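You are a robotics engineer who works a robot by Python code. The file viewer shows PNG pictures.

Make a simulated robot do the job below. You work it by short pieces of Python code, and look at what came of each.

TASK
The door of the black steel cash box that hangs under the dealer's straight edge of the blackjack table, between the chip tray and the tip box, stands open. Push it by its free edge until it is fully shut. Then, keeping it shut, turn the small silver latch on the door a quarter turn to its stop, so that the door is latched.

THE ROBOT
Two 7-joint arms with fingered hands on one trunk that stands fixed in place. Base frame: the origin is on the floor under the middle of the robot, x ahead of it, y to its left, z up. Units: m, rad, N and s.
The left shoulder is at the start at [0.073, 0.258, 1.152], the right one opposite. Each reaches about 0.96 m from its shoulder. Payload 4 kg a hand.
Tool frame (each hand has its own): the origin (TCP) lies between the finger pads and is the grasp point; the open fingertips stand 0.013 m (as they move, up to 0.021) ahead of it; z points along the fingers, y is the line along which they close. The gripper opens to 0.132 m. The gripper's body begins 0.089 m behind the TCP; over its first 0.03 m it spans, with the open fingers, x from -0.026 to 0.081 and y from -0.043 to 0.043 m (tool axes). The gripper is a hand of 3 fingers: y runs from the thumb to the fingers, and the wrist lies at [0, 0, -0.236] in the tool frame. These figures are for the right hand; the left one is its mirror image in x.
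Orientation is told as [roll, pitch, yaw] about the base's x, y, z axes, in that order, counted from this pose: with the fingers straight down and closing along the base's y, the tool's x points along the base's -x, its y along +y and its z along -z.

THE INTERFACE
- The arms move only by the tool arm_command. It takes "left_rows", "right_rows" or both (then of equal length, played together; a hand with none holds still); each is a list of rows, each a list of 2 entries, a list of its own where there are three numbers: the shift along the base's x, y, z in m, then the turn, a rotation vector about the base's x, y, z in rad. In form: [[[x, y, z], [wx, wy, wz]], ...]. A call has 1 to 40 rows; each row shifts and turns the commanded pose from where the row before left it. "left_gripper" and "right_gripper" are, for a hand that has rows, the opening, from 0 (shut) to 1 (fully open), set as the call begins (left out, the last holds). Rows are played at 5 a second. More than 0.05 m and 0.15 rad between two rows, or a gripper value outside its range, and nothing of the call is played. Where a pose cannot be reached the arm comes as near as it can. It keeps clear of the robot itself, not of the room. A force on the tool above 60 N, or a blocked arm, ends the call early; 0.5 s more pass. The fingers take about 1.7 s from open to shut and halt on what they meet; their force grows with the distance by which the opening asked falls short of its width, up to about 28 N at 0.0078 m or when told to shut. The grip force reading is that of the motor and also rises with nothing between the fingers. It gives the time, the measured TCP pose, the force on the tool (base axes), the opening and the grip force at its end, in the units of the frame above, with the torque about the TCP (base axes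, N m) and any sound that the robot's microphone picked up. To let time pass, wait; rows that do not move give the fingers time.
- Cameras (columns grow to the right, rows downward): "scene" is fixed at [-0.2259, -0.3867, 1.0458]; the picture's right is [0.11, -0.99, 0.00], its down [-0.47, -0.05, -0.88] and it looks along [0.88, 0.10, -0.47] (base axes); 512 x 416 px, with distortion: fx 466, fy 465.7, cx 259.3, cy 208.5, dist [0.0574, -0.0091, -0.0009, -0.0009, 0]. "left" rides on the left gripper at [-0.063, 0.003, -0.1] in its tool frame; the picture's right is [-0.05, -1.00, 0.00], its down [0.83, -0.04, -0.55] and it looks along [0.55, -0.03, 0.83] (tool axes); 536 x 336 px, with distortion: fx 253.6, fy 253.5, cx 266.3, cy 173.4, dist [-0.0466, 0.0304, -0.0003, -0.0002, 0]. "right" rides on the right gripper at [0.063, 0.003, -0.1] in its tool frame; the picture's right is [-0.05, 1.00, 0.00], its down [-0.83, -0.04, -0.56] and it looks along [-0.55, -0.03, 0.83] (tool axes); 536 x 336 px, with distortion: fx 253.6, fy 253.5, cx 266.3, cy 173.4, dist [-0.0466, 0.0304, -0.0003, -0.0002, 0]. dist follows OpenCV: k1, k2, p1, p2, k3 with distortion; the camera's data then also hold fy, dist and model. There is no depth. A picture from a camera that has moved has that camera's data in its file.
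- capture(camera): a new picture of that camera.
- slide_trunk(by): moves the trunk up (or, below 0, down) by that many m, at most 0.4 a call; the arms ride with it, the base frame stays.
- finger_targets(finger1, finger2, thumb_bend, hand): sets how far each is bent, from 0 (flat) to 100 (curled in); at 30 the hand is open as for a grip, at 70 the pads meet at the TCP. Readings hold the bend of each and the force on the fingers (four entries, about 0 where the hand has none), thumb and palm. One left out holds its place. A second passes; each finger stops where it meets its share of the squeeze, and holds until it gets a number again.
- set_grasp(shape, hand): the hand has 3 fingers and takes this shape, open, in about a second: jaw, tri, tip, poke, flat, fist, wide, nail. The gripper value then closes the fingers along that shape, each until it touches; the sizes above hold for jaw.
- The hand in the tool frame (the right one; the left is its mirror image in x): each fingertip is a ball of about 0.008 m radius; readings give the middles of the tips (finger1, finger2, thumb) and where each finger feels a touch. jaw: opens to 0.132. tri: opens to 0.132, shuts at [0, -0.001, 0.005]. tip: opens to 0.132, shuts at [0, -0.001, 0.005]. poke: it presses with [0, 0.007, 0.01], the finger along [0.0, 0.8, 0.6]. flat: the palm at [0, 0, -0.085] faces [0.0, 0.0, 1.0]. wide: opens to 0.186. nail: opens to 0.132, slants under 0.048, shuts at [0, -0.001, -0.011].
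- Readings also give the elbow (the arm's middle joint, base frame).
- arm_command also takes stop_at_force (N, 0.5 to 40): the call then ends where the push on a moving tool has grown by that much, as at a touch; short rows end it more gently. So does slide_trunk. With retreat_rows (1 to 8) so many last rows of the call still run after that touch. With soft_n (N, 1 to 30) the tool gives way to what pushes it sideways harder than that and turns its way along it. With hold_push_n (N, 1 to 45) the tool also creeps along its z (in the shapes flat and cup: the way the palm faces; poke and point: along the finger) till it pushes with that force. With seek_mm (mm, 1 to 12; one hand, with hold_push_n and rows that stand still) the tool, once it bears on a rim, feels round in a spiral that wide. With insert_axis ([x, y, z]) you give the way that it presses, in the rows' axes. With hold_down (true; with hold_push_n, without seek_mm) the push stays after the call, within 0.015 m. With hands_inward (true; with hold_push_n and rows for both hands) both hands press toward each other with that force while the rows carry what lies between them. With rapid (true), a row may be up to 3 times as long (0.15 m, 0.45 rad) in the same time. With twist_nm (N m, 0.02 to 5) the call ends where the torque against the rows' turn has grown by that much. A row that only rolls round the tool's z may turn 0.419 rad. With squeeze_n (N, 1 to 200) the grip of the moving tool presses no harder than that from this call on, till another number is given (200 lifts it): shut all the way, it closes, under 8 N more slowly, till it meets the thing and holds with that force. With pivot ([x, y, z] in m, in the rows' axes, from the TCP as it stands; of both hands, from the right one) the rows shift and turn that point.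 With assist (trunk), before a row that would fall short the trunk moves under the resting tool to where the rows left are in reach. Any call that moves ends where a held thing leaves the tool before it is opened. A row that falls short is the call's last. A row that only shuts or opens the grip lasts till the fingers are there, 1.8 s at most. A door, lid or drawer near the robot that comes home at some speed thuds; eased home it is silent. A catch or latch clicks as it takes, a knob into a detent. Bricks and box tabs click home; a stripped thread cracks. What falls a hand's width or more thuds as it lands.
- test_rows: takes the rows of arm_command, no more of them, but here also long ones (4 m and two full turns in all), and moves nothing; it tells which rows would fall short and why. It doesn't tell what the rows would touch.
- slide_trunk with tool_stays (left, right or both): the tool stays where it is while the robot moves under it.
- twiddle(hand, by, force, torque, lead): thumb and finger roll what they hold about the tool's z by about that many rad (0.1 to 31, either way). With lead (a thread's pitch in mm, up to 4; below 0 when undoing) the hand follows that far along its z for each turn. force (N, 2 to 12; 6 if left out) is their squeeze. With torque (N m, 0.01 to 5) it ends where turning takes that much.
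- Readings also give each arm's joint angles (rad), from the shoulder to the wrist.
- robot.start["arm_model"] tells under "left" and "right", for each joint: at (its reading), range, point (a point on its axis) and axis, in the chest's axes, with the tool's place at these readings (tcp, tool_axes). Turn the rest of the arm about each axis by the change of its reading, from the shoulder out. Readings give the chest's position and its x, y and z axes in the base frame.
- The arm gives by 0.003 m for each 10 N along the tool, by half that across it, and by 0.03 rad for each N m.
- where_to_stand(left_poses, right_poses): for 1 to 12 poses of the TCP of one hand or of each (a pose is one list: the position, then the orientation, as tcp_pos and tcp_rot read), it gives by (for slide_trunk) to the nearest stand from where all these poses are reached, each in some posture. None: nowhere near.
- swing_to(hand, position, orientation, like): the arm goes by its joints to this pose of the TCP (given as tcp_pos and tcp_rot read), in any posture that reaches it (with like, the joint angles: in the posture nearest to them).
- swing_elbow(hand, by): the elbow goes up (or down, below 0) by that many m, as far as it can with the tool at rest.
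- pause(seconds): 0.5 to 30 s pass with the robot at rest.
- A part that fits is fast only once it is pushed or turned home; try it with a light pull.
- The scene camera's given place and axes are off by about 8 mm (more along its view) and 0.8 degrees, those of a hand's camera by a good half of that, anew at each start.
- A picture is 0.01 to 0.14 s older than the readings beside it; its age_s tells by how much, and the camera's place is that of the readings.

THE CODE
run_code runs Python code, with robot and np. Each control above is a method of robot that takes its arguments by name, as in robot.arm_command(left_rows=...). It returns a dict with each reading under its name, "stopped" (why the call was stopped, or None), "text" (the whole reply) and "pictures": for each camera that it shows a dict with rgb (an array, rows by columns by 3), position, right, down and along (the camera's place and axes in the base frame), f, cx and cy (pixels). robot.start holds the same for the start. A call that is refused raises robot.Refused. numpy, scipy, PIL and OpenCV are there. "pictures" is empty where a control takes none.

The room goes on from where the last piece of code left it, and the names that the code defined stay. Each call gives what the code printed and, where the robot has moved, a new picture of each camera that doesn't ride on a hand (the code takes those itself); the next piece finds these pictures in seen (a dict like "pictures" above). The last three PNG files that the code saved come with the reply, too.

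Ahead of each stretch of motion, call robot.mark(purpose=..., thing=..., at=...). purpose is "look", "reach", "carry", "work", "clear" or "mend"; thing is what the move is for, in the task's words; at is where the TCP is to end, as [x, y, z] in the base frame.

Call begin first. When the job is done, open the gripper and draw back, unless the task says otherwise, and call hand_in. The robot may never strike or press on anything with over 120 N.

Request:
begin()

```text
The code runs in /workdir/runs/start0.
time_s: 0.0
left_tcp_pos: [0.415, -0.0072, 0.7763]
left_tcp_rot: [0.001, 0.003, -0.001]
left_wrist_force: [-0.2, 0.1, 0.3]
left_moment: [-0.05, 0.01, -0.01]
left_opening: 0.1319
left_grasp_force: 0.0
left_shape: jaw
left_bend: [30.0, 30.0, 30.0]
left_finger forces: [0.1, 0.0, 0.0, 0.0, 0.0, 0.1]
left_fingertips: [[-0.0129, 0.0745, 0.005], [0.0122, 0.074, 0.0052], [-0.0005, -0.0746, 0.0043]]
left_joint angles: [0.761, 0.265, -1.134, 2.091, 0.7, -2.012, 2.962]
left_elbow: [0.2657, 0.3192, 0.8771]
right_tcp_pos: [0.2665, -0.4109, 0.7537]
right_tcp_rot: [0.003, 0.001, 0.0]
right_wrist_force: [-1.1, 0.7, 0.0]
right_moment: [-0.02, 0.01, 0.06]
right_opening: 0.1317
right_grasp_force: 0.1
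right_shape: jaw
right_bend: [30.0, 30.0, 30.0]
right_finger forces: [0.0, 0.0, 0.1, 0.1, 0.1, 0.0]
right_fingertips: [[0.0119, 0.0731, 0.0054], [-0.0122, 0.074, 0.0044], [0.0002, -0.0749, 0.0031]]
right_joint angles: [0.003, 2.126, -0.67, 2.309, -1.693, 0.574, 2.229]
right_elbow: [0.1269, -0.5571, 1.3053]
trunk travel left (down, up): [-0.189, 0.273]
chest position: [0.0385, -0.0017, 1.1576]
chest axes: [[0.9813, 0.0005, -0.1925], [-0.0002, 1.0, 0.0017], [0.1925, -0.0016, 0.9813]]
at 0 s; pictures: scene
```

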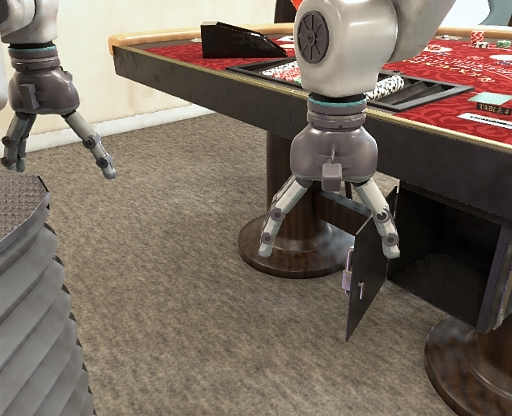

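```python
from PIL import Image
import cv2, json
print(robot.start.keys())
print(json.dumps(robot.start['arm_model'],default=lambda x: np.asarray(x).tolist()))
P={}
for c in ['scene','left','right']:
    r=robot.capture(camera=c)
    p=r['pictures'][c]; P[c]=p
    print(c,{k:(v if k!='rgb' else v.shape) for k,v in p.items()})
def save(p,name,box=None,s=2):
    im=Image.fromarray(p['rgb'] if isinstance(p,dict) else p)
    if box: im=im.crop(box)
    im=im.resize((int(im.width*s),int(im.height*s)),Image.LANCZOS); im.save(name)
save(P['scene'],'s.png',(300,150,512,380),4.5)
save(P['left'],'l.png');save(P['right'],'r.png')
```

```text
dict_keys(['stopped', 'text', 'time_s', 'left_tcp_pos', 'left_tcp_rot', 'left_wrist_force', 'left_moment', 'left_opening', 'left_grasp_force', 'left_shape', 'left_bend', 'left_finger forces', 'left_fingertips', 'left_joint angles', 'left_elbow', 'right_tcp_pos', 'right_tcp_rot', 'right_wrist_force', 'right_moment', 'right_opening', 'right_grasp_force', 'right_shape', 'right_bend', 'right_finger forces', 'right_fingertips', 'right_joint angles', 'right_elbow', 'trunk travel left (down, up)', 'chest position', 'chest axes', 'pictures', 'arm_model'])
{"left": {"at": [0.76166, 0.26599, -1.13359, 2.09073, 0.69935, -2.01202, 2.96113], "range": [[-1.15192, 2.96706], [-0.40143, 2.56563], [-2.56563, 2.56563], [0.03491, 2.51327], [-2.86234, 2.86234], [-2.00713, 2.00713], [-3.00197, 3.00197]], "point": [[0.0364, 0.1866, 0.0001], [0.0364, 0.2601, 0.0], [0.1045, 0.2868, -0.071], [0.2781, 0.3214, -0.2328], [0.3128, 0.209, -0.1959], [0.3949, -0.0043, -0.0689], [0.4056, -0.0044, -0.1228]], "axis": [[-0.0003, -1.0, 0.0017], [0.7215, 0.0009, 0.6924], [-0.6681, -0.2615, 0.6966], [-0.5768, -0.4095, -0.7069], [-0.076, 0.8884, -0.4526], [-0.965, -0.1799, -0.1911],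 [-0.1947, 0.0024, 0.9809]], "slides": [false, false, false, false, false, false, false], "tcp": [0.4409, -0.0048, -0.3007], "tool_axes": [[-0.9809, -0.0004, -0.1947], [0.0001, 1.0, -0.0024], [0.1947, -0.0024, -0.9809]]}, "right": {"at": [0.00401, 2.12529, -0.66986, 2.30994, -1.69349, 0.57352, 2.22791], "range": [[-1.15192, 2.96706], [-0.40143, 2.56563], [-2.56563, 2.56563], [0.03491, 2.51327], [-2.86234, 2.86234], [-2.00713, 2.00713], [-3.00197, 3.00197]], "point": [[0.0362, -0.1827, 0.0007], [0.0362, -0.2562, 0.0008], [0.0358, -0.3428, 0.0546], [0.0597, -0.555, 0.1637], [0.146, -0.5425, 0.0766], [0.255, -0.4074, -0.1189], [0.2657, -0.4075, -0.1729]], "axis": [[-0.0003, -1.0, 0.0017], [-1.0, 0.0003, -0.0072], [-0.0041, -0.8493, 0.5279], [0.6161, 0.4137, 0.6702], [0.5848, 0.3297, -0.7411], [-0.5991, 0.7916, -0.1206], [0.1945, -0.0022, -0.9809]], "slides": [false, false, false, false, false, false, false], "tcp": [0.301, -0.4079, -0.3508], "tool_axes": [[-0.9809, -0.0003, -0.1945], [0.0002, 1.0, -0.0023], [0.1945, -0.0022, -0.9809]]}}
scene {'position': array([-0.2259, -0.3867,  1.0458]), 'right': array([ 0.1075, -0.9942,  0.    ]), 'down': array([-0.4663, -0.0504, -0.8832]), 'along': array([ 0.8781,  0.095 , -0.469 ]), 'f': 466.0, 'cx': 259.3, 'cy': 208.5, 'fy': 465.7, 'dist': array([ 0.0574, -0.0091, -0.0009, -0.0009,  0.    ]), 'model': 'radial', 'age_s': 0.057, 'rgb': (416, 512, 3)}
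left {'position': array([ 0.4756, -0.0041,  0.8764]), 'right': array([ 5.280e-02, -9.986e-01, -8.000e-04]), 'down': array([-0.8301, -0.0443,  0.5559]), 'along': array([-0.5552, -0.0288, -0.8312]), 'f': 253.6, 'cx': 266.3, 'cy': 173.4, 'fy': 253.5, 'dist': array([-0.0466,  0.0304, -0.0003, -0.0002,  0.    ]), 'model': 'radial', 'age_s': 0.027, 'rgb': (336, 536, 3)}
right {'position': array([ 0.2062, -0.407 ,  0.8544]), 'right': array([5.250e-02, 9.987e-01, 6.000e-04]), 'down': array([ 0.8309, -0.044 ,  0.5546]), 'along': array([ 0.5538, -0.0286, -0.8321]), 'f': 253.6, 'cx': 266.3, 'cy': 173.4, 'fy': 253.5, 'dist': array([-0.0466,  0.0304, -0.0003, -0.0002,  0.    ]), 'model': 'radial', 'age_s': 0.026, 'rgb': (336, 536, 3)}
at 0 s; pictures: s.png, l.png, r.png
```

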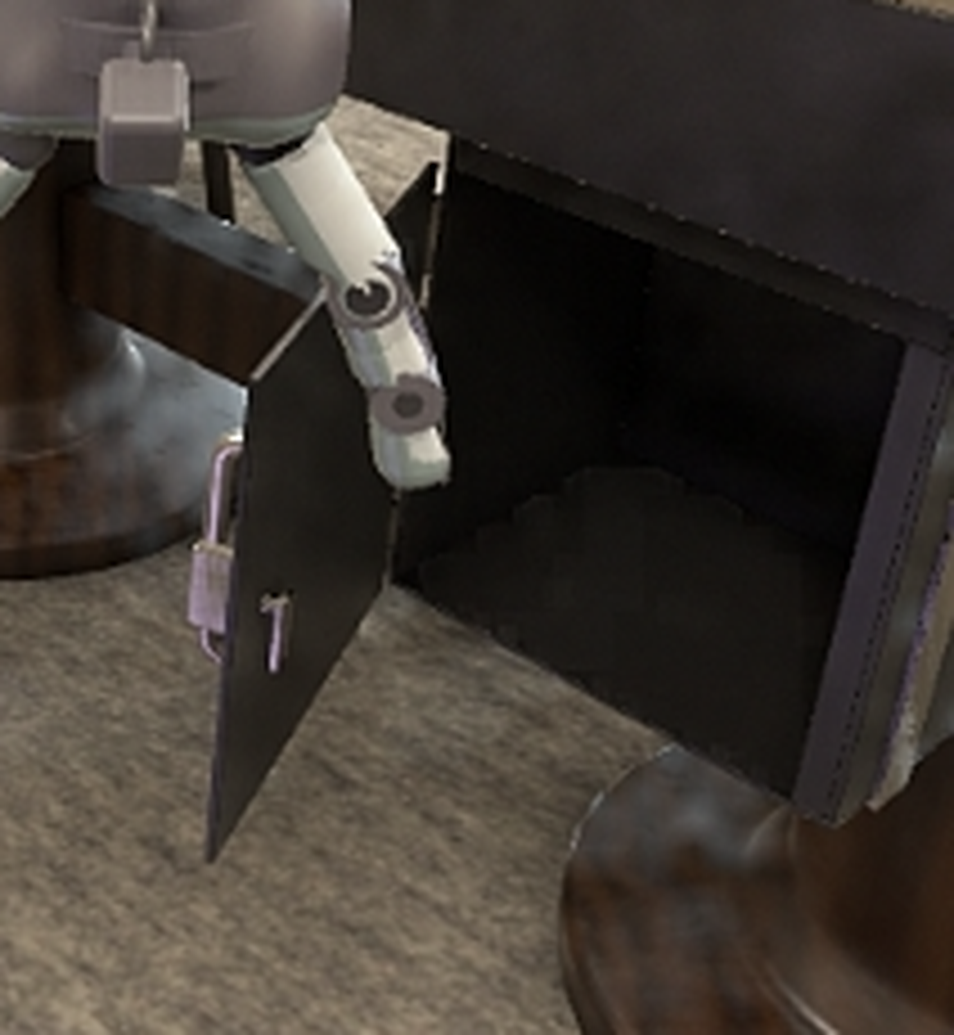

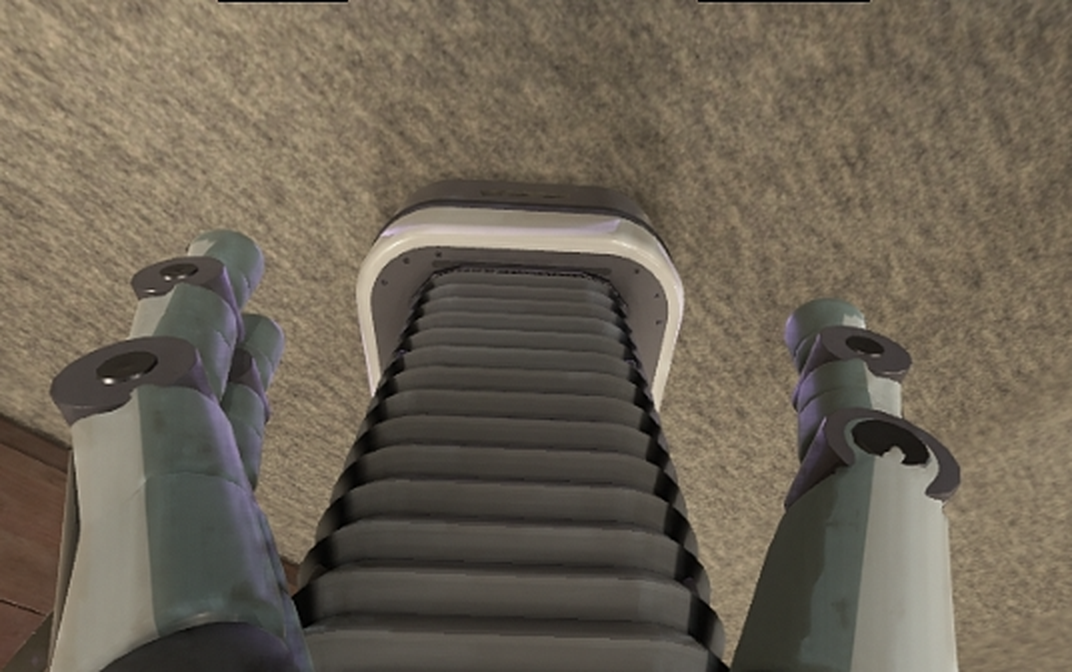

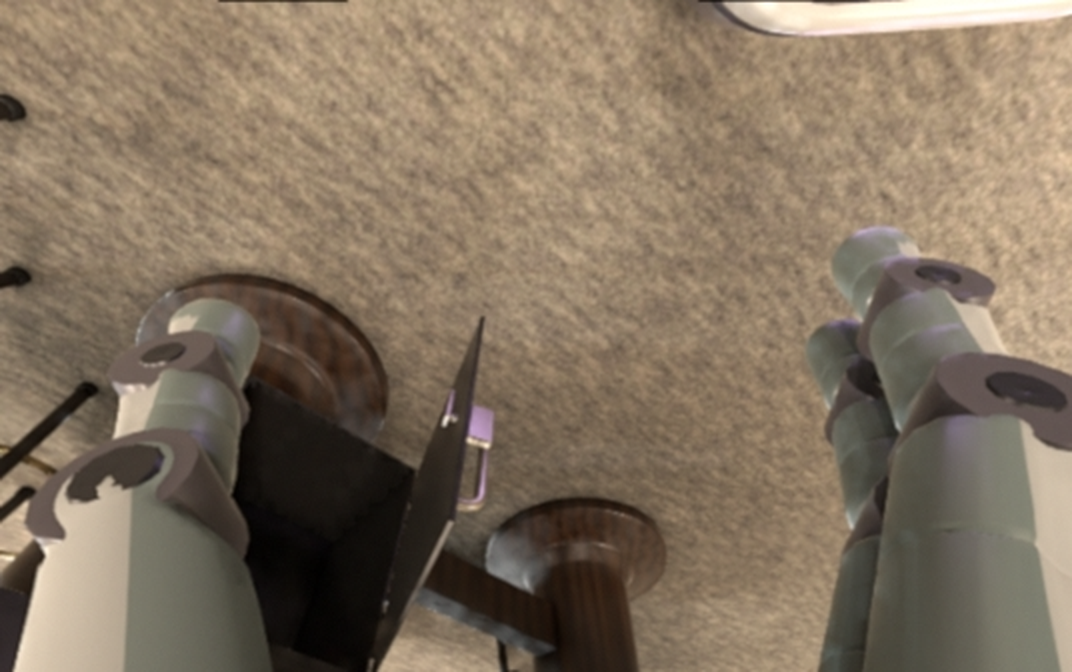

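```python
def crop(p,name,box,s,gamma=1.0,grid=10):
    a=p['rgb'] if isinstance(p,dict) else p
    a=(255*(a/255.)**gamma).astype(np.uint8)
    im=Image.fromarray(a).crop(box)
    im=np.array(im.resize((im.width*s,im.height*s),Image.BICUBIC))
    if grid:
        for x in range((box[0]//grid+1)*grid,box[2],grid):
            X=int((x-box[0]+.5)*s); cv2.line(im,(X,0),(X,8),(255,255,0),1); cv2.putText(im,str(x),(X-12,20),0,.38,(255,255,0),1)
        for y in range((box[1]//grid+1)*grid,box[3],grid):
            Y=int((y-box[1]+.5)*s); cv2.line(im,(0,Y),(8,Y),(255,255,0),1); cv2.putText(im,str(y),(10,Y+4),0,.38,(255,255,0),1)
    Image.fromarray(im).save(name)
def avg(c,n=6):
    ps=[robot.capture(camera=c)['pictures'][c] for i in range(n)]
    p=dict(ps[-1]); p['rgb']=np.mean([q['rgb'] for q in ps],0).astype(np.uint8); return p
S0=avg('scene');R0=avg('right')
crop(S0,'s.png',(330,170,420,350),6,.6)
crop(R0,'r.png',(160,146,280,336),6,.6)
crop(S0,'s2.png',(380,150,512,350),6,.5)
```

```text
at 0 s; pictures: s.png, r.png, s2.png
```

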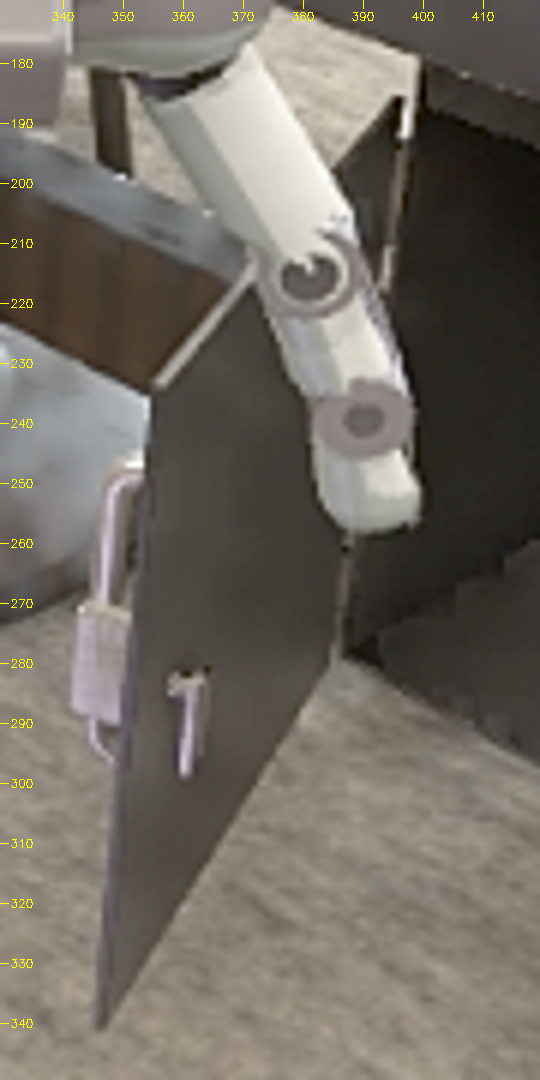

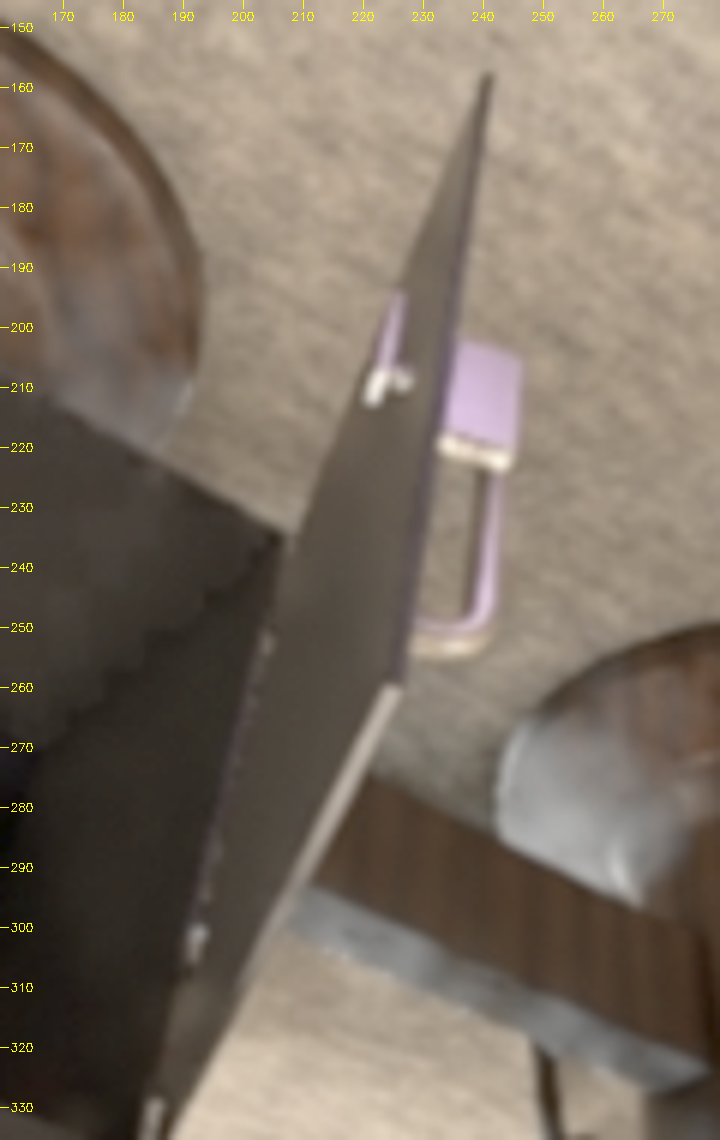

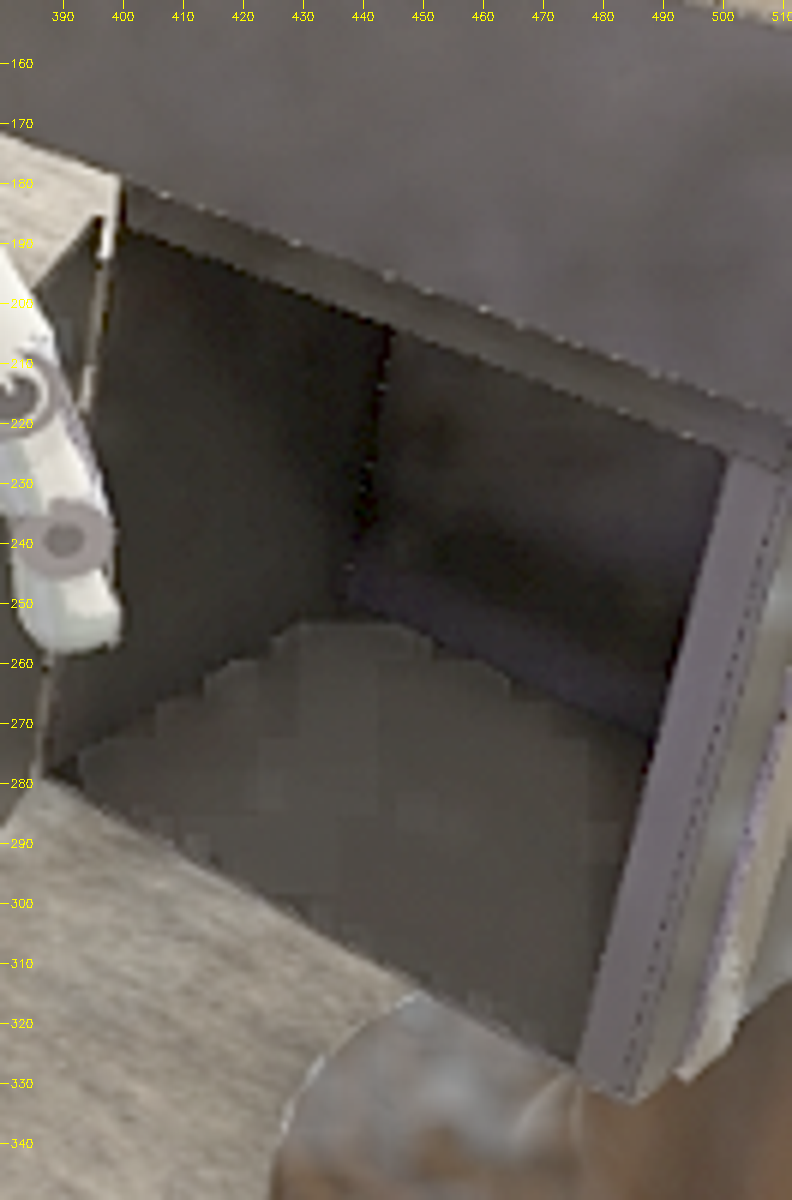

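```python
from scipy.spatial.transform import Rotation as Rot
def K(p): return np.array([[p['f'],0,p['cx']],[0,p['fy'],p['cy']],[0,0,1]])
def Rm(p): return np.array([p['right'],p['down'],p['along']]).T
def ray(p,uv):
    n=cv2.undistortPoints(np.array([[uv]],float),K(p),np.array(p['dist']))[0,0]
    d=Rm(p)@np.array([n[0],n[1],1]); return np.array(p['position']),d/np.linalg.norm(d)
def proj(p,X):
    X=np.atleast_2d(X).astype(float); c=(X-p['position'])@Rm(p)
    return cv2.projectPoints(c,np.zeros(3),np.zeros(3),K(p),np.array(p['dist']))[0][:,0].squeeze()
def tri(*obs):
    A=np.zeros((3,3));b=np.zeros(3);rs=[]
    for p,uv in obs:
        o,d=ray(p,uv);M=np.eye(3)-np.outer(d,d);A+=M;b+=M@o;rs.append((o,M))
    X=np.linalg.solve(A,b);return X,[float(np.linalg.norm(M@(X-o))) for o,M in rs]
def onz(p,uv,z):
    o,d=ray(p,uv);return o+d*(z-o[2])/d[2]
def onpl(p,uv,q,n):
    o,d=ray(p,uv);return o+d*((q-o)@n)/(d@n)
np.set_printoptions(precision=4,suppress=True)
pts={'free_bot':((346,341),(241,158)),'free_top':((355.3,234.5),(225,260)),'hinge_bot':((386,279),(207,235)),
'latch_top_out':((343.5,270.7),(244.5,222.5)),'latch_bot_out':((341.7,288),(246.5,205.5)),'cam_tip':((360.3,298.7),(226,194)),'cam_top':((362,282),(221.5,212)),
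'handle_top':((349,248),(240,252))}
for k,(a,b) in pts.items(): print(k,*tri((S0,a),(R0,b)))
```

```text
free_bot [ 0.4751 -0.478   0.3873] [0.003244500039874843, 0.0032445000398749597]
free_top [ 0.5404 -0.4878  0.5939] [0.003474603744120905, 0.0034746037441208445]
hinge_bot [ 0.7313 -0.5975  0.3599] [0.003909692331065686, 0.003909692331065633]
latch_top_out [ 0.5624 -0.4707  0.4916] [0.0019615341329276685, 0.001961534132927614]
latch_bot_out [ 0.5436 -0.4676  0.4624] [0.0028343966514414415, 0.0028343966514415213]
cam_tip [ 0.5092 -0.5027  0.466 ] [0.0013447434091981036, 0.0013447434091981086]
cam_top [ 0.5327 -0.5086  0.4899] [0.001810398879067689, 0.0018103988790674982]
handle_top [ 0.655  -0.4889  0.4881] [0.0006202105715711283, 0.000620210571571004]
at 0 s; pictures: none, as the robot has not moved
```

```python
crop(S0,'s.png',(0,0,512,416),2,.7,grid=20)
crop(S0,'s2.png',(0,110,130,200),8,.8)
crop(S0,'r.png',(245,190,410,270),7,.8)
st=robot.start
def Rtool(rot): return Rot.from_euler('xyz',rot).as_matrix()@np.diag([-1,1,-1])
for h in ['left','right']:
    T=np.array(st[h+'_tcp_pos'])+np.array(st[h+'_fingertips'])@Rtool(st[h+'_tcp_rot']).T
    print(h,T,proj(S0,T))
print(proj(R0,T))
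```

```text
left [[ 0.428   0.0673  0.7713]
 [ 0.4029  0.0668  0.7712]
 [ 0.4154 -0.0818  0.7719]] [[ 17.2976 154.2311]
 [  8.2584 160.2736]
 [106.6873 161.2369]]
right [[ 0.2546 -0.3378  0.7485]
 [ 0.2787 -0.3369  0.7495]
 [ 0.2663 -0.4858  0.7504]] [[261.7859 238.1454]
 [263.0479 227.4519]
 [385.4489 238.7811]]
[[424.7254 125.7004]
 [413.5366 171.3377]
 [111.3279 164.5789]]
at 0 s; pictures: s.png, s2.png, r.png
```

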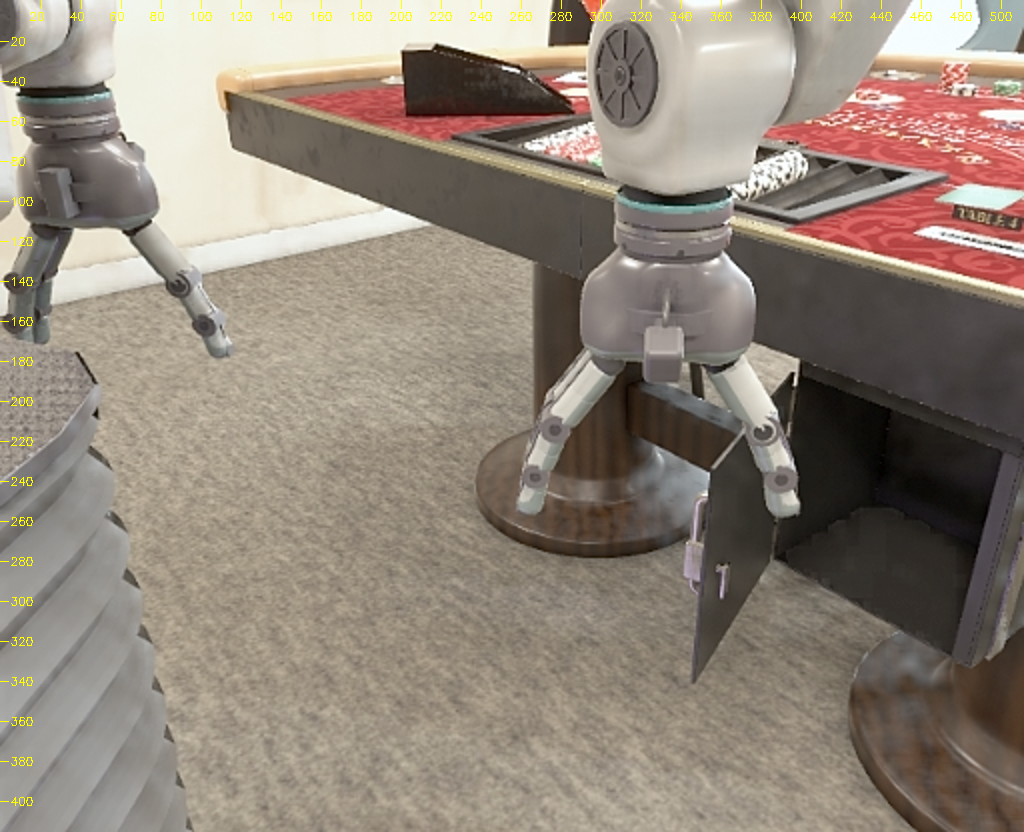

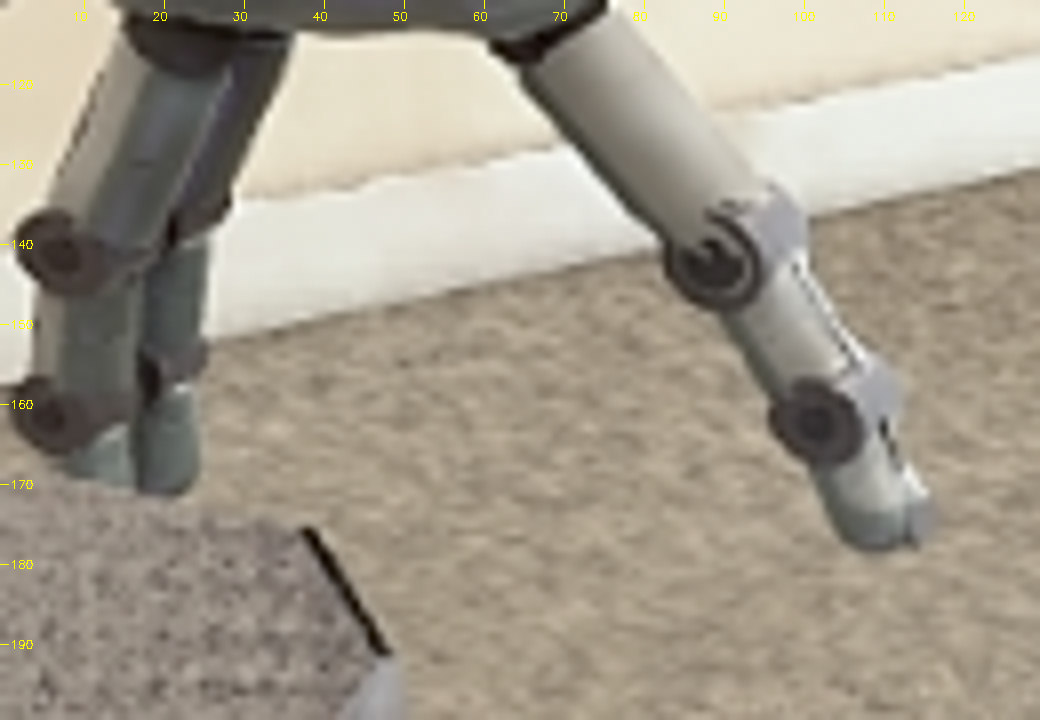

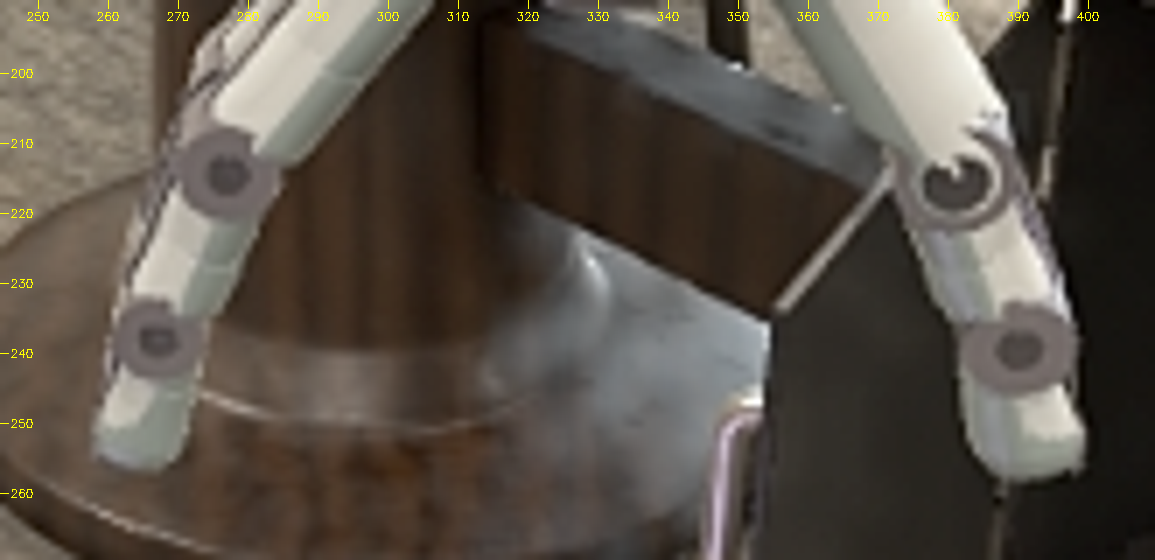

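```python
from scipy.optimize import least_squares
def adj(p,x):
    q=dict(p); R=Rm(p); R2=R@Rot.from_rotvec(x[3:6]).as_matrix()
    q['position']=np.array(p['position'])+R@x[:3]; q['right'],q['down'],q['along']=R2.T; return q
TL=np.array(st['left_tcp_pos'])+np.array(st['left_fingertips'])@Rtool(st['left_tcp_rot']).T
TR=T
def lined(p,A,B,uv):
    o,d=ray(p,uv); n=np.cross(A-o,B-o); n/=np.linalg.norm(n); return d@n*p['f']
def u(a): return np.array([np.cos(a),np.sin(a),0])
Z=np.array([0,0,1.])
def res0(x):
    S=adj(S0,x[:6]);R=adj(R0,x[6:12]);hx,hy,zb,zt,W,a,b,Wb,ao,za,ze=x[12:23]
    r=list(x[:6]/np.array([.005,.005,.009,.009,.009,.009]))+list(x[6:12]/np.array([.003,.003,.005,.005,.005,.005]))
    H=np.array([hx,hy,0]);F=H+W*u(a);B=H+Wb*u(b)
    for p,X,uv,s in [(S,TL[0],(19,165.8),1.5),(S,TL[2],(109,172.5),1.5),(S,TR[0],(264.5,250),1.5),(S,TR[2],(391,251),1.5),
        (R,TR[0],(438,135),5),(R,TR[1],(420,177),5),(R,TR[2],(107,170),5),
        (S,F+zb*Z,(346,341),.7),(R,F+zb*Z,(241,158),.7),(S,F+zt*Z,(355.3,234.5),.7),(R,F+zt*Z,(225,260),.7),
        (S,H+zb*Z,(385.5,279),1),(R,H+zb*Z,(207.5,235),1.5),(S,H+zt*Z,(396,185.5),1),(S,B+zb*Z,(485,333),1.5)]:
        r+=list((proj(p,X)-uv)/s)
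    r.append(lined(R,H+zt*Z,F+zt*Z,(200,310))/1)
    r.append(lined(R,H+zb*Z,B+zb*Z,(170,213.5))/1.5)
    r.append(lined(R,H+zb*Z,B+zb*Z,(125,189))/1.5)
    r.append(lined(S,B,B+Z,(510,229))/1.5)
    n=u(b-np.pi/2); A=H+ao*n
    for uv in [(116,73),(290,139),(399,178.5),(510,219.5)]: r.append(lined(S,A+za*Z,A+za*Z+u(b),uv)/1)
    for uv in [(114,48),(290,95),(510,153)]: r.append(lined(S,A+ze*Z,A+ze*Z+u(b),uv)/1.5)
    r.append((ao-0.01)/.02); r.append((W-Wb)/.006)
    return np.array(r)
x0=np.r_[np.zeros(12),.7,-.59,.38,.6,.23,2.7,3.8,.23,.01,.63,.74]
sol=least_squares(res0,x0);x=sol.x
cov=np.linalg.inv(sol.jac.T@sol.jac)
print(x);print(np.sqrt(np.diag(cov)));print(sol.fun.round(1));print(np.degrees(x[17:19]))
S=adj(S0,x[:6]);R=adj(R0,x[6:12])
for k,(a,b) in pts.items(): print(k,*tri((S,a),(R,b)))
```

```text
[-0.0002 -0.0055  0.0057  0.015  -0.0057  0.0074 -0.0013 -0.0031  0.0049
  0.0009  0.0031 -0.0008  0.6316 -0.5578  0.4531  0.6729  0.2192  2.7001
  3.9244  0.2172  0.01    0.6921  0.7938]
[0.003  0.003  0.0032 0.0047 0.0043 0.0034 0.0013 0.0012 0.0018 0.0046
 0.0038 0.0042 0.0097 0.0035 0.008  0.0045 0.0042 0.0075 0.01   0.0037
 0.02   0.0112 0.0083]
[-0.  -1.1  0.6  1.7 -0.6  0.8 -0.4 -1.   1.   0.2  0.6 -0.2  0.1  0.5
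 -0.3  0.2  0.3  0.  -0.5 -0.7 -0.9 -0.8  0.2  0.2 -0.1  0.2 -0.7 -0.5
  0.1 -0.1  0.5  0.1 -0.1 -0.1 -0.8 -0.3  1.   0.6  1.5 -0.1 -1.1  0.8
  0.1  0.1 -0.5 -0.8 -0.8  0.1 -0.3  0.5  0.9 -0.1 -0.3  0.   0.3]
[154.7066 224.8488]
free_bot [ 0.4345 -0.4648  0.4513] [0.0002951859802054734, 0.00029518598020534896]
free_top [ 0.4317 -0.4635  0.6742] [0.00018970356905578085, 0.00018970356905568676]
hinge_bot [ 0.6189 -0.5581  0.4617] [0.0002590608904827034, 0.00025906089048269916]
latch_top_out [ 0.4743 -0.4538  0.575 ] [0.0003132948535436623, 0.00031329485354377547]
latch_bot_out [ 0.4718 -0.4529  0.5395] [0.0004236289233140937, 0.0004236289233140306]
cam_tip [ 0.4512 -0.484   0.5341] [0.0006855170625033753, 0.0006855170625033847]
cam_top [ 0.4627 -0.4872  0.5621] [0.0010793821477135014, 0.0010793821477135062]
handle_top [ 0.5122 -0.4633  0.5987] [0.000886449041627788, 0.0008864490416277006]
at 0 s; pictures: none, as the robot has not moved
```

```python
AM=st['arm_model']['right']
q0=np.array(AM['at']);rng=np.array(AM['range']);PT=np.array(AM['point']);AX=np.array(AM['axis']);AX/=np.linalg.norm(AX,axis=1)[:,None]
def fk(q,chest):
    cp,cR=chest;Rr=np.eye(3);t=np.zeros(3);pp=[]
    for i in range(7):
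        pp.append(Rr@PT[i]+t)
        Ri=Rot.from_rotvec(AX[i]*(q[i]-q0[i])).as_matrix(); t=t+Rr@(PT[i]-Ri@PT[i]); Rr=Rr@Ri
    return cp+cR@(Rr@np.array(AM['tcp'])+t), cR@Rr@np.array(AM['tool_axes']).T, cp+np.array(pp)@cR.T
ch0=(np.array(st['chest position']),np.array(st['chest axes']).T)
print(fk(q0,ch0))
def ik(p,Rt,q,chest,w=.02):
    qs=q.copy()
    def f(q):
        a,b,_=fk(q,chest);return np.r_[(a-p)*10,Rot.from_matrix(b@Rt.T).as_rotvec()*3,w*(q-qs)]
    s=least_squares(f,np.clip(q,rng[:,0]+.021,rng[:,1]-.021),bounds=(rng[:,0]+.02,rng[:,1]-.02));return s.x,np.linalg.norm(s.fun[:6])
def Rh(yaw,roll=0,pitch=0):
    z=u(yaw);x=Z;y=np.cross(z,x);return np.array([x,y,z]).T@Rot.from_euler('y',pitch).as_matrix()@Rot.from_euler('z',roll).as_matrix()
def eul(Rt): return Rot.from_matrix(Rt@np.diag([-1,1,-1])).as_euler('xyz')
d2r=np.radians
H=np.array([x[12],x[13],0]);a0=x[17];b0=x[18]
def dp(a,s,n,z): return H+s*u(a)+n*u(a-np.pi/2)+z*Z
def interp(p0,R0_,p1,R1_,n):
    rv=Rot.from_matrix(R1_@R0_.T).as_rotvec()
    return [(p0+(p1-p0)*k/n,Rot.from_rotvec(rv*k/n).as_matrix()@R0_) for k in range(1,n+1)]
for dz in [0,-.12,-.18]:
  for y0 in [-85,-110]:
    ch=(ch0[0]+dz*Z,ch0[1]);q=q0.copy();p,Rt,_=fk(q,ch)
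    print('dz',dz,'yaw',y0)
    for (p1,R1) in [(dp(a0,.21,.08,.562),Rh(d2r(y0))),(dp(a0,.19,.02,.562),Rh(d2r(y0))),(dp((a0+b0)/2,.19,.015,.562),Rh(d2r((y0-45)/2))),(dp(b0,.19,.013,.562),Rh(d2r(-45))),(dp(b0,.19,.013,.562),Rh(d2r(-45),d2r(-95)))]:
        for pp,RR in interp(p,Rt,p1,R1,8): q,e=ik(pp,RR,q,ch)
        p,Rt=p1,R1;print(q.round(2),round(e,3),fk(q,ch)[2][3])
poses=[list(p)+list(eul(R_)) for p,R_ in [(dp(a0,.19,.02,.562),Rh(d2r(-85))),(dp(b0,.19,.013,.562),Rh(d2r(-45))),(dp(b0,.19,.013,.562),Rh(d2r(-45),d2r(-95)))]]
print(robot.where_to_stand(right_poses=[[float(v) for v in p] for p in poses])['text'])
```

```text
(array([ 0.2664, -0.4089,  0.7547]), array([[-1.    , -0.0004,  0.002 ],
       [-0.0005,  1.    , -0.0005],
       [-0.002 , -0.0006, -1.    ]]), array([[ 0.0742, -0.1844,  1.151 ],
       [ 0.0742, -0.2579,  1.151 ],
       [ 0.0842, -0.3446,  1.2037],
       [ 0.1287, -0.5569,  1.3058],
       [ 0.1966, -0.5442,  1.2037],
       [ 0.2659, -0.4088,  0.9911],
       [ 0.266 , -0.4088,  0.9361]]))
dz 0 yaw -85
[-1.13  2.55  0.42  1.83 -2.16  1.51  1.28] 2.55 [ 0.3608 -0.4379  1.1939]
[-1.13  2.55  0.33  1.79 -2.17  1.46  1.3 ] 2.351 [ 0.3596 -0.44    1.1926]
[-1.13  2.35  0.16  1.88 -2.72  1.41  1.31] 2.019 [ 0.3165 -0.4962  1.1803]
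[-1.13  2.4   0.03  1.71 -2.84  1.18  1.32] 1.988 [ 0.3263 -0.4855  1.1824]
[-1.13  2.4   0.03  1.71 -2.84  1.18 -0.34] 1.988 [ 0.3263 -0.4855  1.1824]
dz 0 yaw -110
[-1.13  2.55  0.42  1.66 -1.76  1.53  1.33] 2.692 [ 0.3608 -0.4379  1.194 ]
[-1.13  2.55  0.33  1.62 -1.78  1.48  1.31] 2.495 [ 0.3597 -0.4399  1.1927]
[-1.13  2.55  0.13  1.77 -2.32  1.34  1.37] 2.065 [ 0.3567 -0.445   1.1904]
[-1.13  2.4   0.03  1.71 -2.84  1.18  1.32] 1.988 [ 0.3263 -0.4855  1.1824]
[-1.13  2.4   0.03  1.71 -2.84  1.18 -0.34] 1.988 [ 0.3263 -0.4855  1.1824]
dz -0.12 yaw -85
[-1.13  2.55  0.52  1.86 -2.16  1.78  1.24] 1.728 [ 0.362  -0.4355  1.0758]
[-1.13  2.55  0.42  1.81 -2.18  1.72  1.26] 1.488 [ 0.3608 -0.4378  1.074 ]
[-1.13  2.5   0.15  1.9  -2.59  1.6   1.38] 1.094 [ 0.3478 -0.4581  1.0682]
[-1.13  2.51 -0.05  1.75 -2.84  1.37  1.45] 1.083 [ 0.3475 -0.4587  1.0678]
[-1.13  2.51 -0.05  1.75 -2.84  1.37 -0.2 ] 1.083 [ 0.3475 -0.4586  1.0678]
dz -0.12 yaw -110
[-1.13  2.55  0.53  1.65 -1.78  1.8   1.3 ] 1.897 [ 0.362  -0.4353  1.0759]
[-1.13  2.55  0.43  1.61 -1.81  1.75  1.27] 1.662 [ 0.361  -0.4375  1.0742]
[-1.13  2.55  0.19  1.8  -2.33  1.57  1.36] 1.134 [ 0.3575 -0.4436  1.0709]
[-1.13  2.51 -0.05  1.75 -2.84  1.37  1.45] 1.083 [ 0.3475 -0.4587  1.0678]
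[-1.13  2.51 -0.05  1.75 -2.84  1.37 -0.2 ] 1.083 [ 0.3475 -0.4586  1.0678]
dz -0.18 yaw -85
[-1.13  2.55  0.58  1.87 -2.17  1.91  1.21] 1.332 [ 0.3626 -0.4342  1.0169]
[-1.13  2.55  0.47  1.82 -2.19  1.85  1.24] 1.068 [ 0.3614 -0.4367  1.0148]
[-1.13  2.55  0.15  1.9  -2.55  1.7   1.4 ] 0.632 [ 0.357  -0.4445  1.0106]
[-1.13  2.55 -0.08  1.77 -2.84  1.46  1.5 ] 0.653 [ 0.3531 -0.4505  1.0093]
[-1.13  2.55 -0.08  1.77 -2.84  1.46 -0.16] 0.653 [ 0.3531 -0.4505  1.0093]
dz -0.18 yaw -110
[-1.13  2.55  0.59  1.65 -1.8   1.94  1.27] 1.517 [ 0.3627 -0.434   1.0171]
[-1.13  2.55  0.49  1.6  -1.83  1.88  1.24] 1.259 [ 0.3616 -0.4362  1.0152]
[-1.13  2.55  0.21  1.8  -2.34  1.69  1.34] 0.675 [ 0.358  -0.4429  1.0112]
[-1.13  2.55 -0.08  1.77 -2.84  1.46  1.5 ] 0.653 [ 0.3531 -0.4505  1.0093]
[-1.13  2.55 -0.08  1.77 -2.84  1.46 -0.16] 0.653 [ 0.3531 -0.4505  1.0093]
solution.py:74: UserWarning: Gimbal lock detected. Setting third angle to zero since it is not possible to uniquely determine all angles.
by: -0.1
at 0 s; pictures: scene
```

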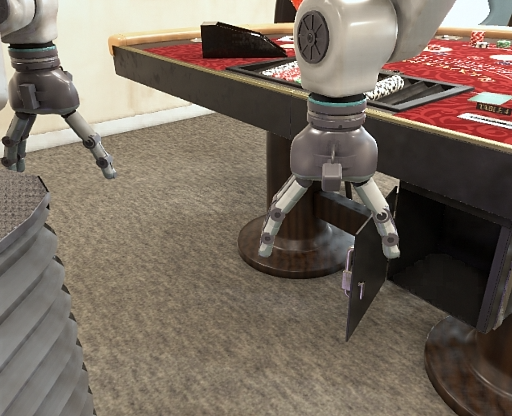

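```python
import warnings;warnings.filterwarnings('ignore')
rs=np.random.RandomState(0)
def allik(p,Rt,ch,n=25):
    out=[]
    for i in range(n):
        q,e=ik(p,Rt,rs.uniform(rng[:,0],rng[:,1]),ch,w=.002)
        if e<.01: out.append(q)
    return sorted(out,key=lambda q:np.linalg.norm(q-q0))
ch=(ch0[0]-.13*Z,ch0[1])
for nm,p,Rt in [('pre',dp(a0,.21,.08,.562),Rh(d2r(-85))),('shut',dp(b0,.19,.013,.562),Rh(d2r(-45)))]:
    print(nm)
    for q in allik(p,Rt,ch,16): print(q.round(2),fk(q,ch)[2][3])
def mkrows(path,p,Rt):
    rows=[]
    for p1,R1 in path:
        rows.append([[float(v) for v in p1-p],[float(v) for v in Rot.from_matrix(R1@Rt.T).as_rotvec()]]);p,Rt=p1,R1
    return rows
pc=np.array(st['right_tcp_pos']);Rc=Rtool(st['right_tcp_rot'])
path=[(dp(a0,.21,.08,.562),Rh(d2r(-85))),(dp(a0,.19,.02,.562),Rh(d2r(-85))),(dp((a0+b0)/2,.19,.015,.562),Rh(d2r(-65))),(dp(b0,.19,.013,.562),Rh(d2r(-45))),(dp(b0,.19,.013,.562),Rh(d2r(-45),d2r(-95)))]
print(robot.test_rows(right_rows=mkrows(path,pc,Rc))['text'])
```

```text
pre
[ 0.17 -0.38  0.13  1.51  1.17  1.39  0.13] [ 0.099  -0.1353  0.7036]
[ 0.17 -0.38  0.13  1.51  1.17  1.39  0.13] [ 0.099  -0.1353  0.7036]
[ 0.17 -0.38  0.13  1.51  1.17  1.39  0.13] [ 0.099  -0.1353  0.7036]
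[ 0.3   0.26 -0.54  1.51  1.89  1.99  0.11] [ 0.1365 -0.3301  0.6934]
[ 0.3   0.26 -0.54  1.51  1.89  1.99  0.11] [ 0.1365 -0.3301  0.6934]
[ 0.33  0.25 -0.71  1.16 -1.04 -1.99 -2.65] [ 0.1452 -0.3238  0.6939]
[ 0.33  0.25 -0.71  1.16 -1.04 -1.99 -2.64] [ 0.1452 -0.3238  0.6939]
[ 0.2  -0.06 -0.18  1.13 -1.58 -1.68 -2.72] [ 0.1089 -0.2321  0.6826]
[ 0.2  -0.38  0.3   1.15 -2.08 -1.39 -2.65] [ 0.1088 -0.1401  0.7027]
shut
[ 0.42 -0.25  1.1   1.3  -0.81  0.41  2.01] [ 0.1629 -0.2023  0.6963]
[ 0.25 -0.17  0.83  1.4  -0.18  0.25  1.59] [ 0.1147 -0.2224  0.6841]
[ 0.2  -0.15  0.76  1.46  0.08  0.21  1.38] [ 0.1002 -0.2303  0.682 ]
[ 0.07 -0.05  0.66  1.6   0.98  0.16  0.64] [ 0.058  -0.2617  0.6803]
[ 0.04 -0.02  0.64  1.62  1.13  0.17  0.52] [ 0.0491 -0.271   0.681 ]
[-0.17  0.36  0.32  1.63  1.71  0.53  0.35] [-0.0076 -0.3866  0.7158]
[-0.16  0.35  0.33  1.63  1.71  0.53  0.35] [-0.0073 -0.3848  0.715 ]
[ 0.39  1.22 -1.07  1.57  2.39  1.34  0.82] [ 0.1174 -0.5667  0.8826]
[-0.02  0.1   0.72  1.38 -2.84 -0.27 -1.64] [ 0.027  -0.3138  0.6878]
[-0.02  0.1   0.72  1.38 -2.84 -0.27 -1.64] [ 0.027  -0.3138  0.6878]
[ 0.04  1.07 -0.75  1.28 -1.02 -1.18 -2.08] [ 0.0699 -0.5462  0.8387]
[-0.16  0.79 -0.19  1.25 -1.38 -0.93 -2.19] [ 0.0188 -0.4948  0.7819]
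[ 0.06 -0.02  0.87  1.53  2.68 -0.17 -1.03] [ 0.0499 -0.274   0.6811]
right hand would fall short: row 4, 5 (row 4: joint 3, 5 at its end (1 is at the shoulder); short by 0.069 m and 0.227 rad; another posture of the arm reaches the last pose; with assist the robot looks for a place from which the rows are in reach)
right fingertips at the last pose, as now bent (base frame): [[0.504, -0.672, 0.635], [0.488, -0.689, 0.637], [0.486, -0.689, 0.488]]
at 0 s; pictures: scene
```

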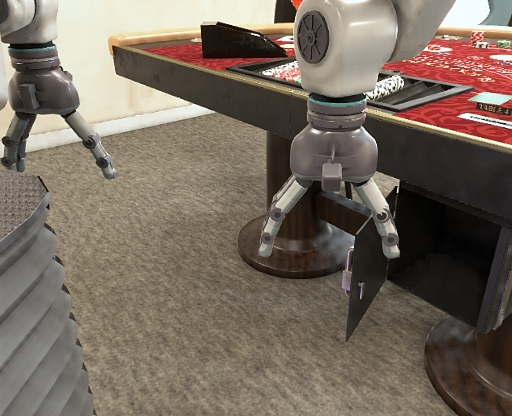

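```python
crop(S0,'s.png',(332,238,372,306),15,.9,grid=5)
crop(R0,'r.png',(212,188,256,264),14,.9,grid=5)
def dco(X,a=None):
    a=a0 if a is None else a
    return np.array([(X-H)@u(a),(X-H)@u(a-np.pi/2),X[2]])
for n_ in [.02,.025,.03,.035]:
    q_=dp(a0,0,n_,0);nn=u(a0-np.pi/2)
    print(n_,'latchS',dco(onpl(S,(343.5,270.7),q_,nn)),'latchR',dco(onpl(R,(244.5,222.5),q_,nn)),'hS',dco(onpl(S,(347.7,260),q_,nn)),'hR',dco(onpl(R,(240.7,235),q_,nn)))
```

```text
0.02 latchS [0.2047 0.02   0.5883] latchR [0.2119 0.02   0.6012] hS [0.1884 0.02   0.6007] hR [0.1991 0.02   0.6126]
0.025 latchS [0.1907 0.025  0.5781] latchR [0.1941 0.025  0.5826] hS [0.174  0.025  0.5909] hR [0.1803 0.025  0.5949]
0.03 latchS [0.1767 0.03   0.568 ] latchR [0.1763 0.03   0.564 ] hS [0.1596 0.03   0.5811] hR [0.1616 0.03   0.5772]
0.035 latchS [0.1627 0.035  0.5579] latchR [0.1585 0.035  0.5454] hS [0.1453 0.035  0.5713] hR [0.1428 0.035  0.5595]
at 0 s; pictures: s.png, r.png
```

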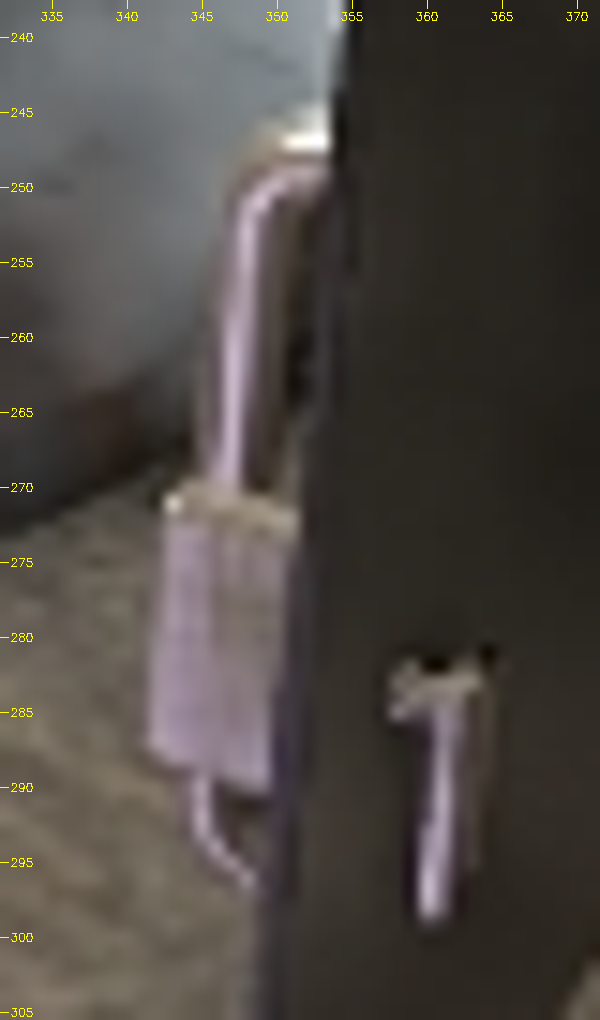

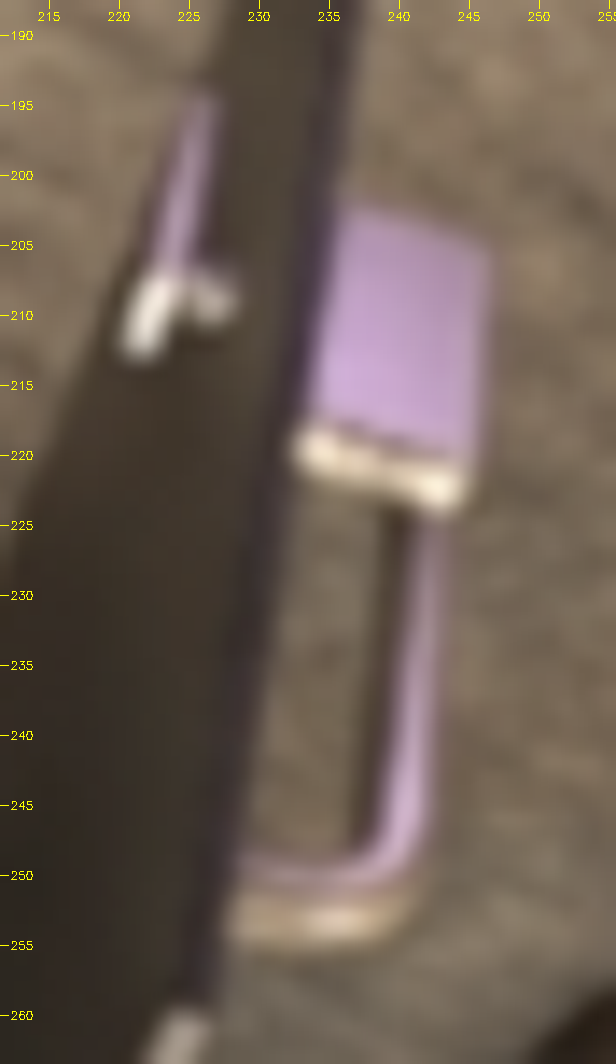

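```python
def RN(yaw,roll=0,pitch=0): return Rh(yaw,0,pitch)@Rot.from_euler('z',np.pi+roll).as_matrix()
for yw in [-65,-75]:
    path=[(dp(a0,.21,.09,.562),RN(d2r(yw))),(dp(a0,.185,.035,.562),RN(d2r(yw))),(dp((a0+b0)/2,.18,.025,.562),RN(d2r((yw-45)/2+5))),(dp(b0,.19,.013,.562),RN(d2r(-45))),(dp(b0,.19,.013,.562),RN(d2r(-45),d2r(-95)))]
    print(robot.test_rows(right_rows=mkrows(path,pc,Rc))['text'])
    print(robot.where_to_stand(right_poses=[[float(v) for v in list(p)+list(eul(R_))] for p,R_ in path])['text'])
    for dz in [-.1,-.15]:
        ch=(ch0[0]+dz*Z,ch0[1]);q=np.array([.1,.9,-.7,1.3,-1,-1.4,1.]);p,Rt=path[0];q,e=ik(p,Rt,q,ch,.005)
        for p1,R1 in path:
            for pp,RR in interp(p,Rt,p1,R1,4): q,e=ik(pp,RR,q,ch)
            p,Rt=p1,R1;print(dz,q.round(2),round(e,3),fk(q,ch)[2][3])
```

```text
right hand would fall short: row 1, 2, 3, 4, 5 (row 1: joint 5, 7 at its end (1 is at the shoulder); short by 0.187 m and 1.222 rad; another posture of the arm reaches the last pose; with assist the robot looks for a place from which the rows are in reach)
right fingertips at the last pose, as now bent (base frame): [[0.478, -0.698, 0.49], [0.495, -0.681, 0.488], [0.495, -0.679, 0.637]]
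by: -0.1
-0.1 [ 0.24  0.4  -0.85  1.26 -1.08 -1.78  0.58] 0.0 [ 0.1098 -0.3691  0.7304]
-0.1 [ 0.2   0.51 -0.8   1.29 -1.04 -1.71  0.61] 0.0 [ 0.0997 -0.4035  0.7435]
-0.1 [ 0.01  0.88 -0.78  1.41 -1.04 -1.45  0.87] 0.0 [ 0.0537 -0.506   0.8177]
-0.1 [ 0.09  0.99 -0.78  1.15 -1.08 -1.16  1.11] 0.0 [ 0.0771 -0.5306  0.8461]
-0.1 [ 0.18  1.04 -0.96  1.16 -0.99 -1.22 -0.52] 0.0 [ 0.0914 -0.5384  0.8576]
-0.15 [ 0.22  0.47 -0.83  1.45 -1.08 -1.83  0.45] 0.0 [ 0.1035 -0.3909  0.6882]
-0.15 [ 0.17  0.58 -0.77  1.48 -1.03 -1.76  0.5 ] 0.0 [ 0.0916 -0.4258  0.7045]
-0.15 [-0.07  0.98 -0.72  1.6  -0.99 -1.48  0.79] 0.0 [ 0.0453 -0.5294  0.7965]
-0.15 [-0.01  1.12 -0.69  1.35 -1.   -1.19  1.03] 0.0 [ 0.0642 -0.5543  0.8325]
-0.15 [ 0.11  1.18 -0.89  1.36 -0.92 -1.25 -0.59] 0.0 [ 0.0812 -0.5621  0.8469]
right hand would fall short: row 1, 2, 3, 4, 5 (row 1: joint 5, 7 at its end (1 is at the shoulder); short by 0.185 m and 1.257 rad; another posture of the arm reaches the last pose; with assist the robot looks for a place from which the rows are in reach)
right fingertips at the last pose, as now bent (base frame): [[0.479, -0.698, 0.49], [0.495, -0.681, 0.488], [0.495, -0.679, 0.637]]
by: -0.1
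-0.1 [ 0.3   0.3  -0.81  1.15 -1.03 -1.88  0.57] 0.0 [ 0.1333 -0.3379  0.7247]
-0.1 [ 0.27  0.41 -0.76  1.19 -0.99 -1.81  0.59] 0.0 [ 0.1227 -0.3728  0.7335]
-0.1 [ 0.03  0.83 -0.76  1.39 -1.   -1.49  0.82] 0.0 [ 0.0571 -0.4934  0.8048]
-0.1 [ 0.09  0.99 -0.78  1.15 -1.08 -1.16  1.11] 0.0 [ 0.0766 -0.5303  0.8457]
-0.1 [ 0.18  1.04 -0.95  1.16 -0.99 -1.21 -0.52] 0.0 [ 0.091  -0.5382  0.8573]
-0.15 [ 0.28  0.37 -0.8   1.34 -1.04 -1.94  0.45] 0.0 [ 0.1264 -0.3603  0.6798]
-0.15 [ 0.24  0.48 -0.74  1.38 -0.99 -1.87  0.47] 0.0 [ 0.114  -0.3954  0.6913]
-0.15 [-0.04  0.92 -0.69  1.58 -0.96 -1.53  0.73] 0.0 [ 0.0471 -0.5165  0.7802]
-0.15 [-0.02  1.11 -0.68  1.35 -1.   -1.19  1.02] 0.0 [ 0.0631 -0.5537  0.8315]
-0.15 [ 0.1   1.17 -0.88  1.36 -0.92 -1.25 -0.59] 0.0 [ 0.0803 -0.5618  0.8461]
at 0 s; pictures: scene
```

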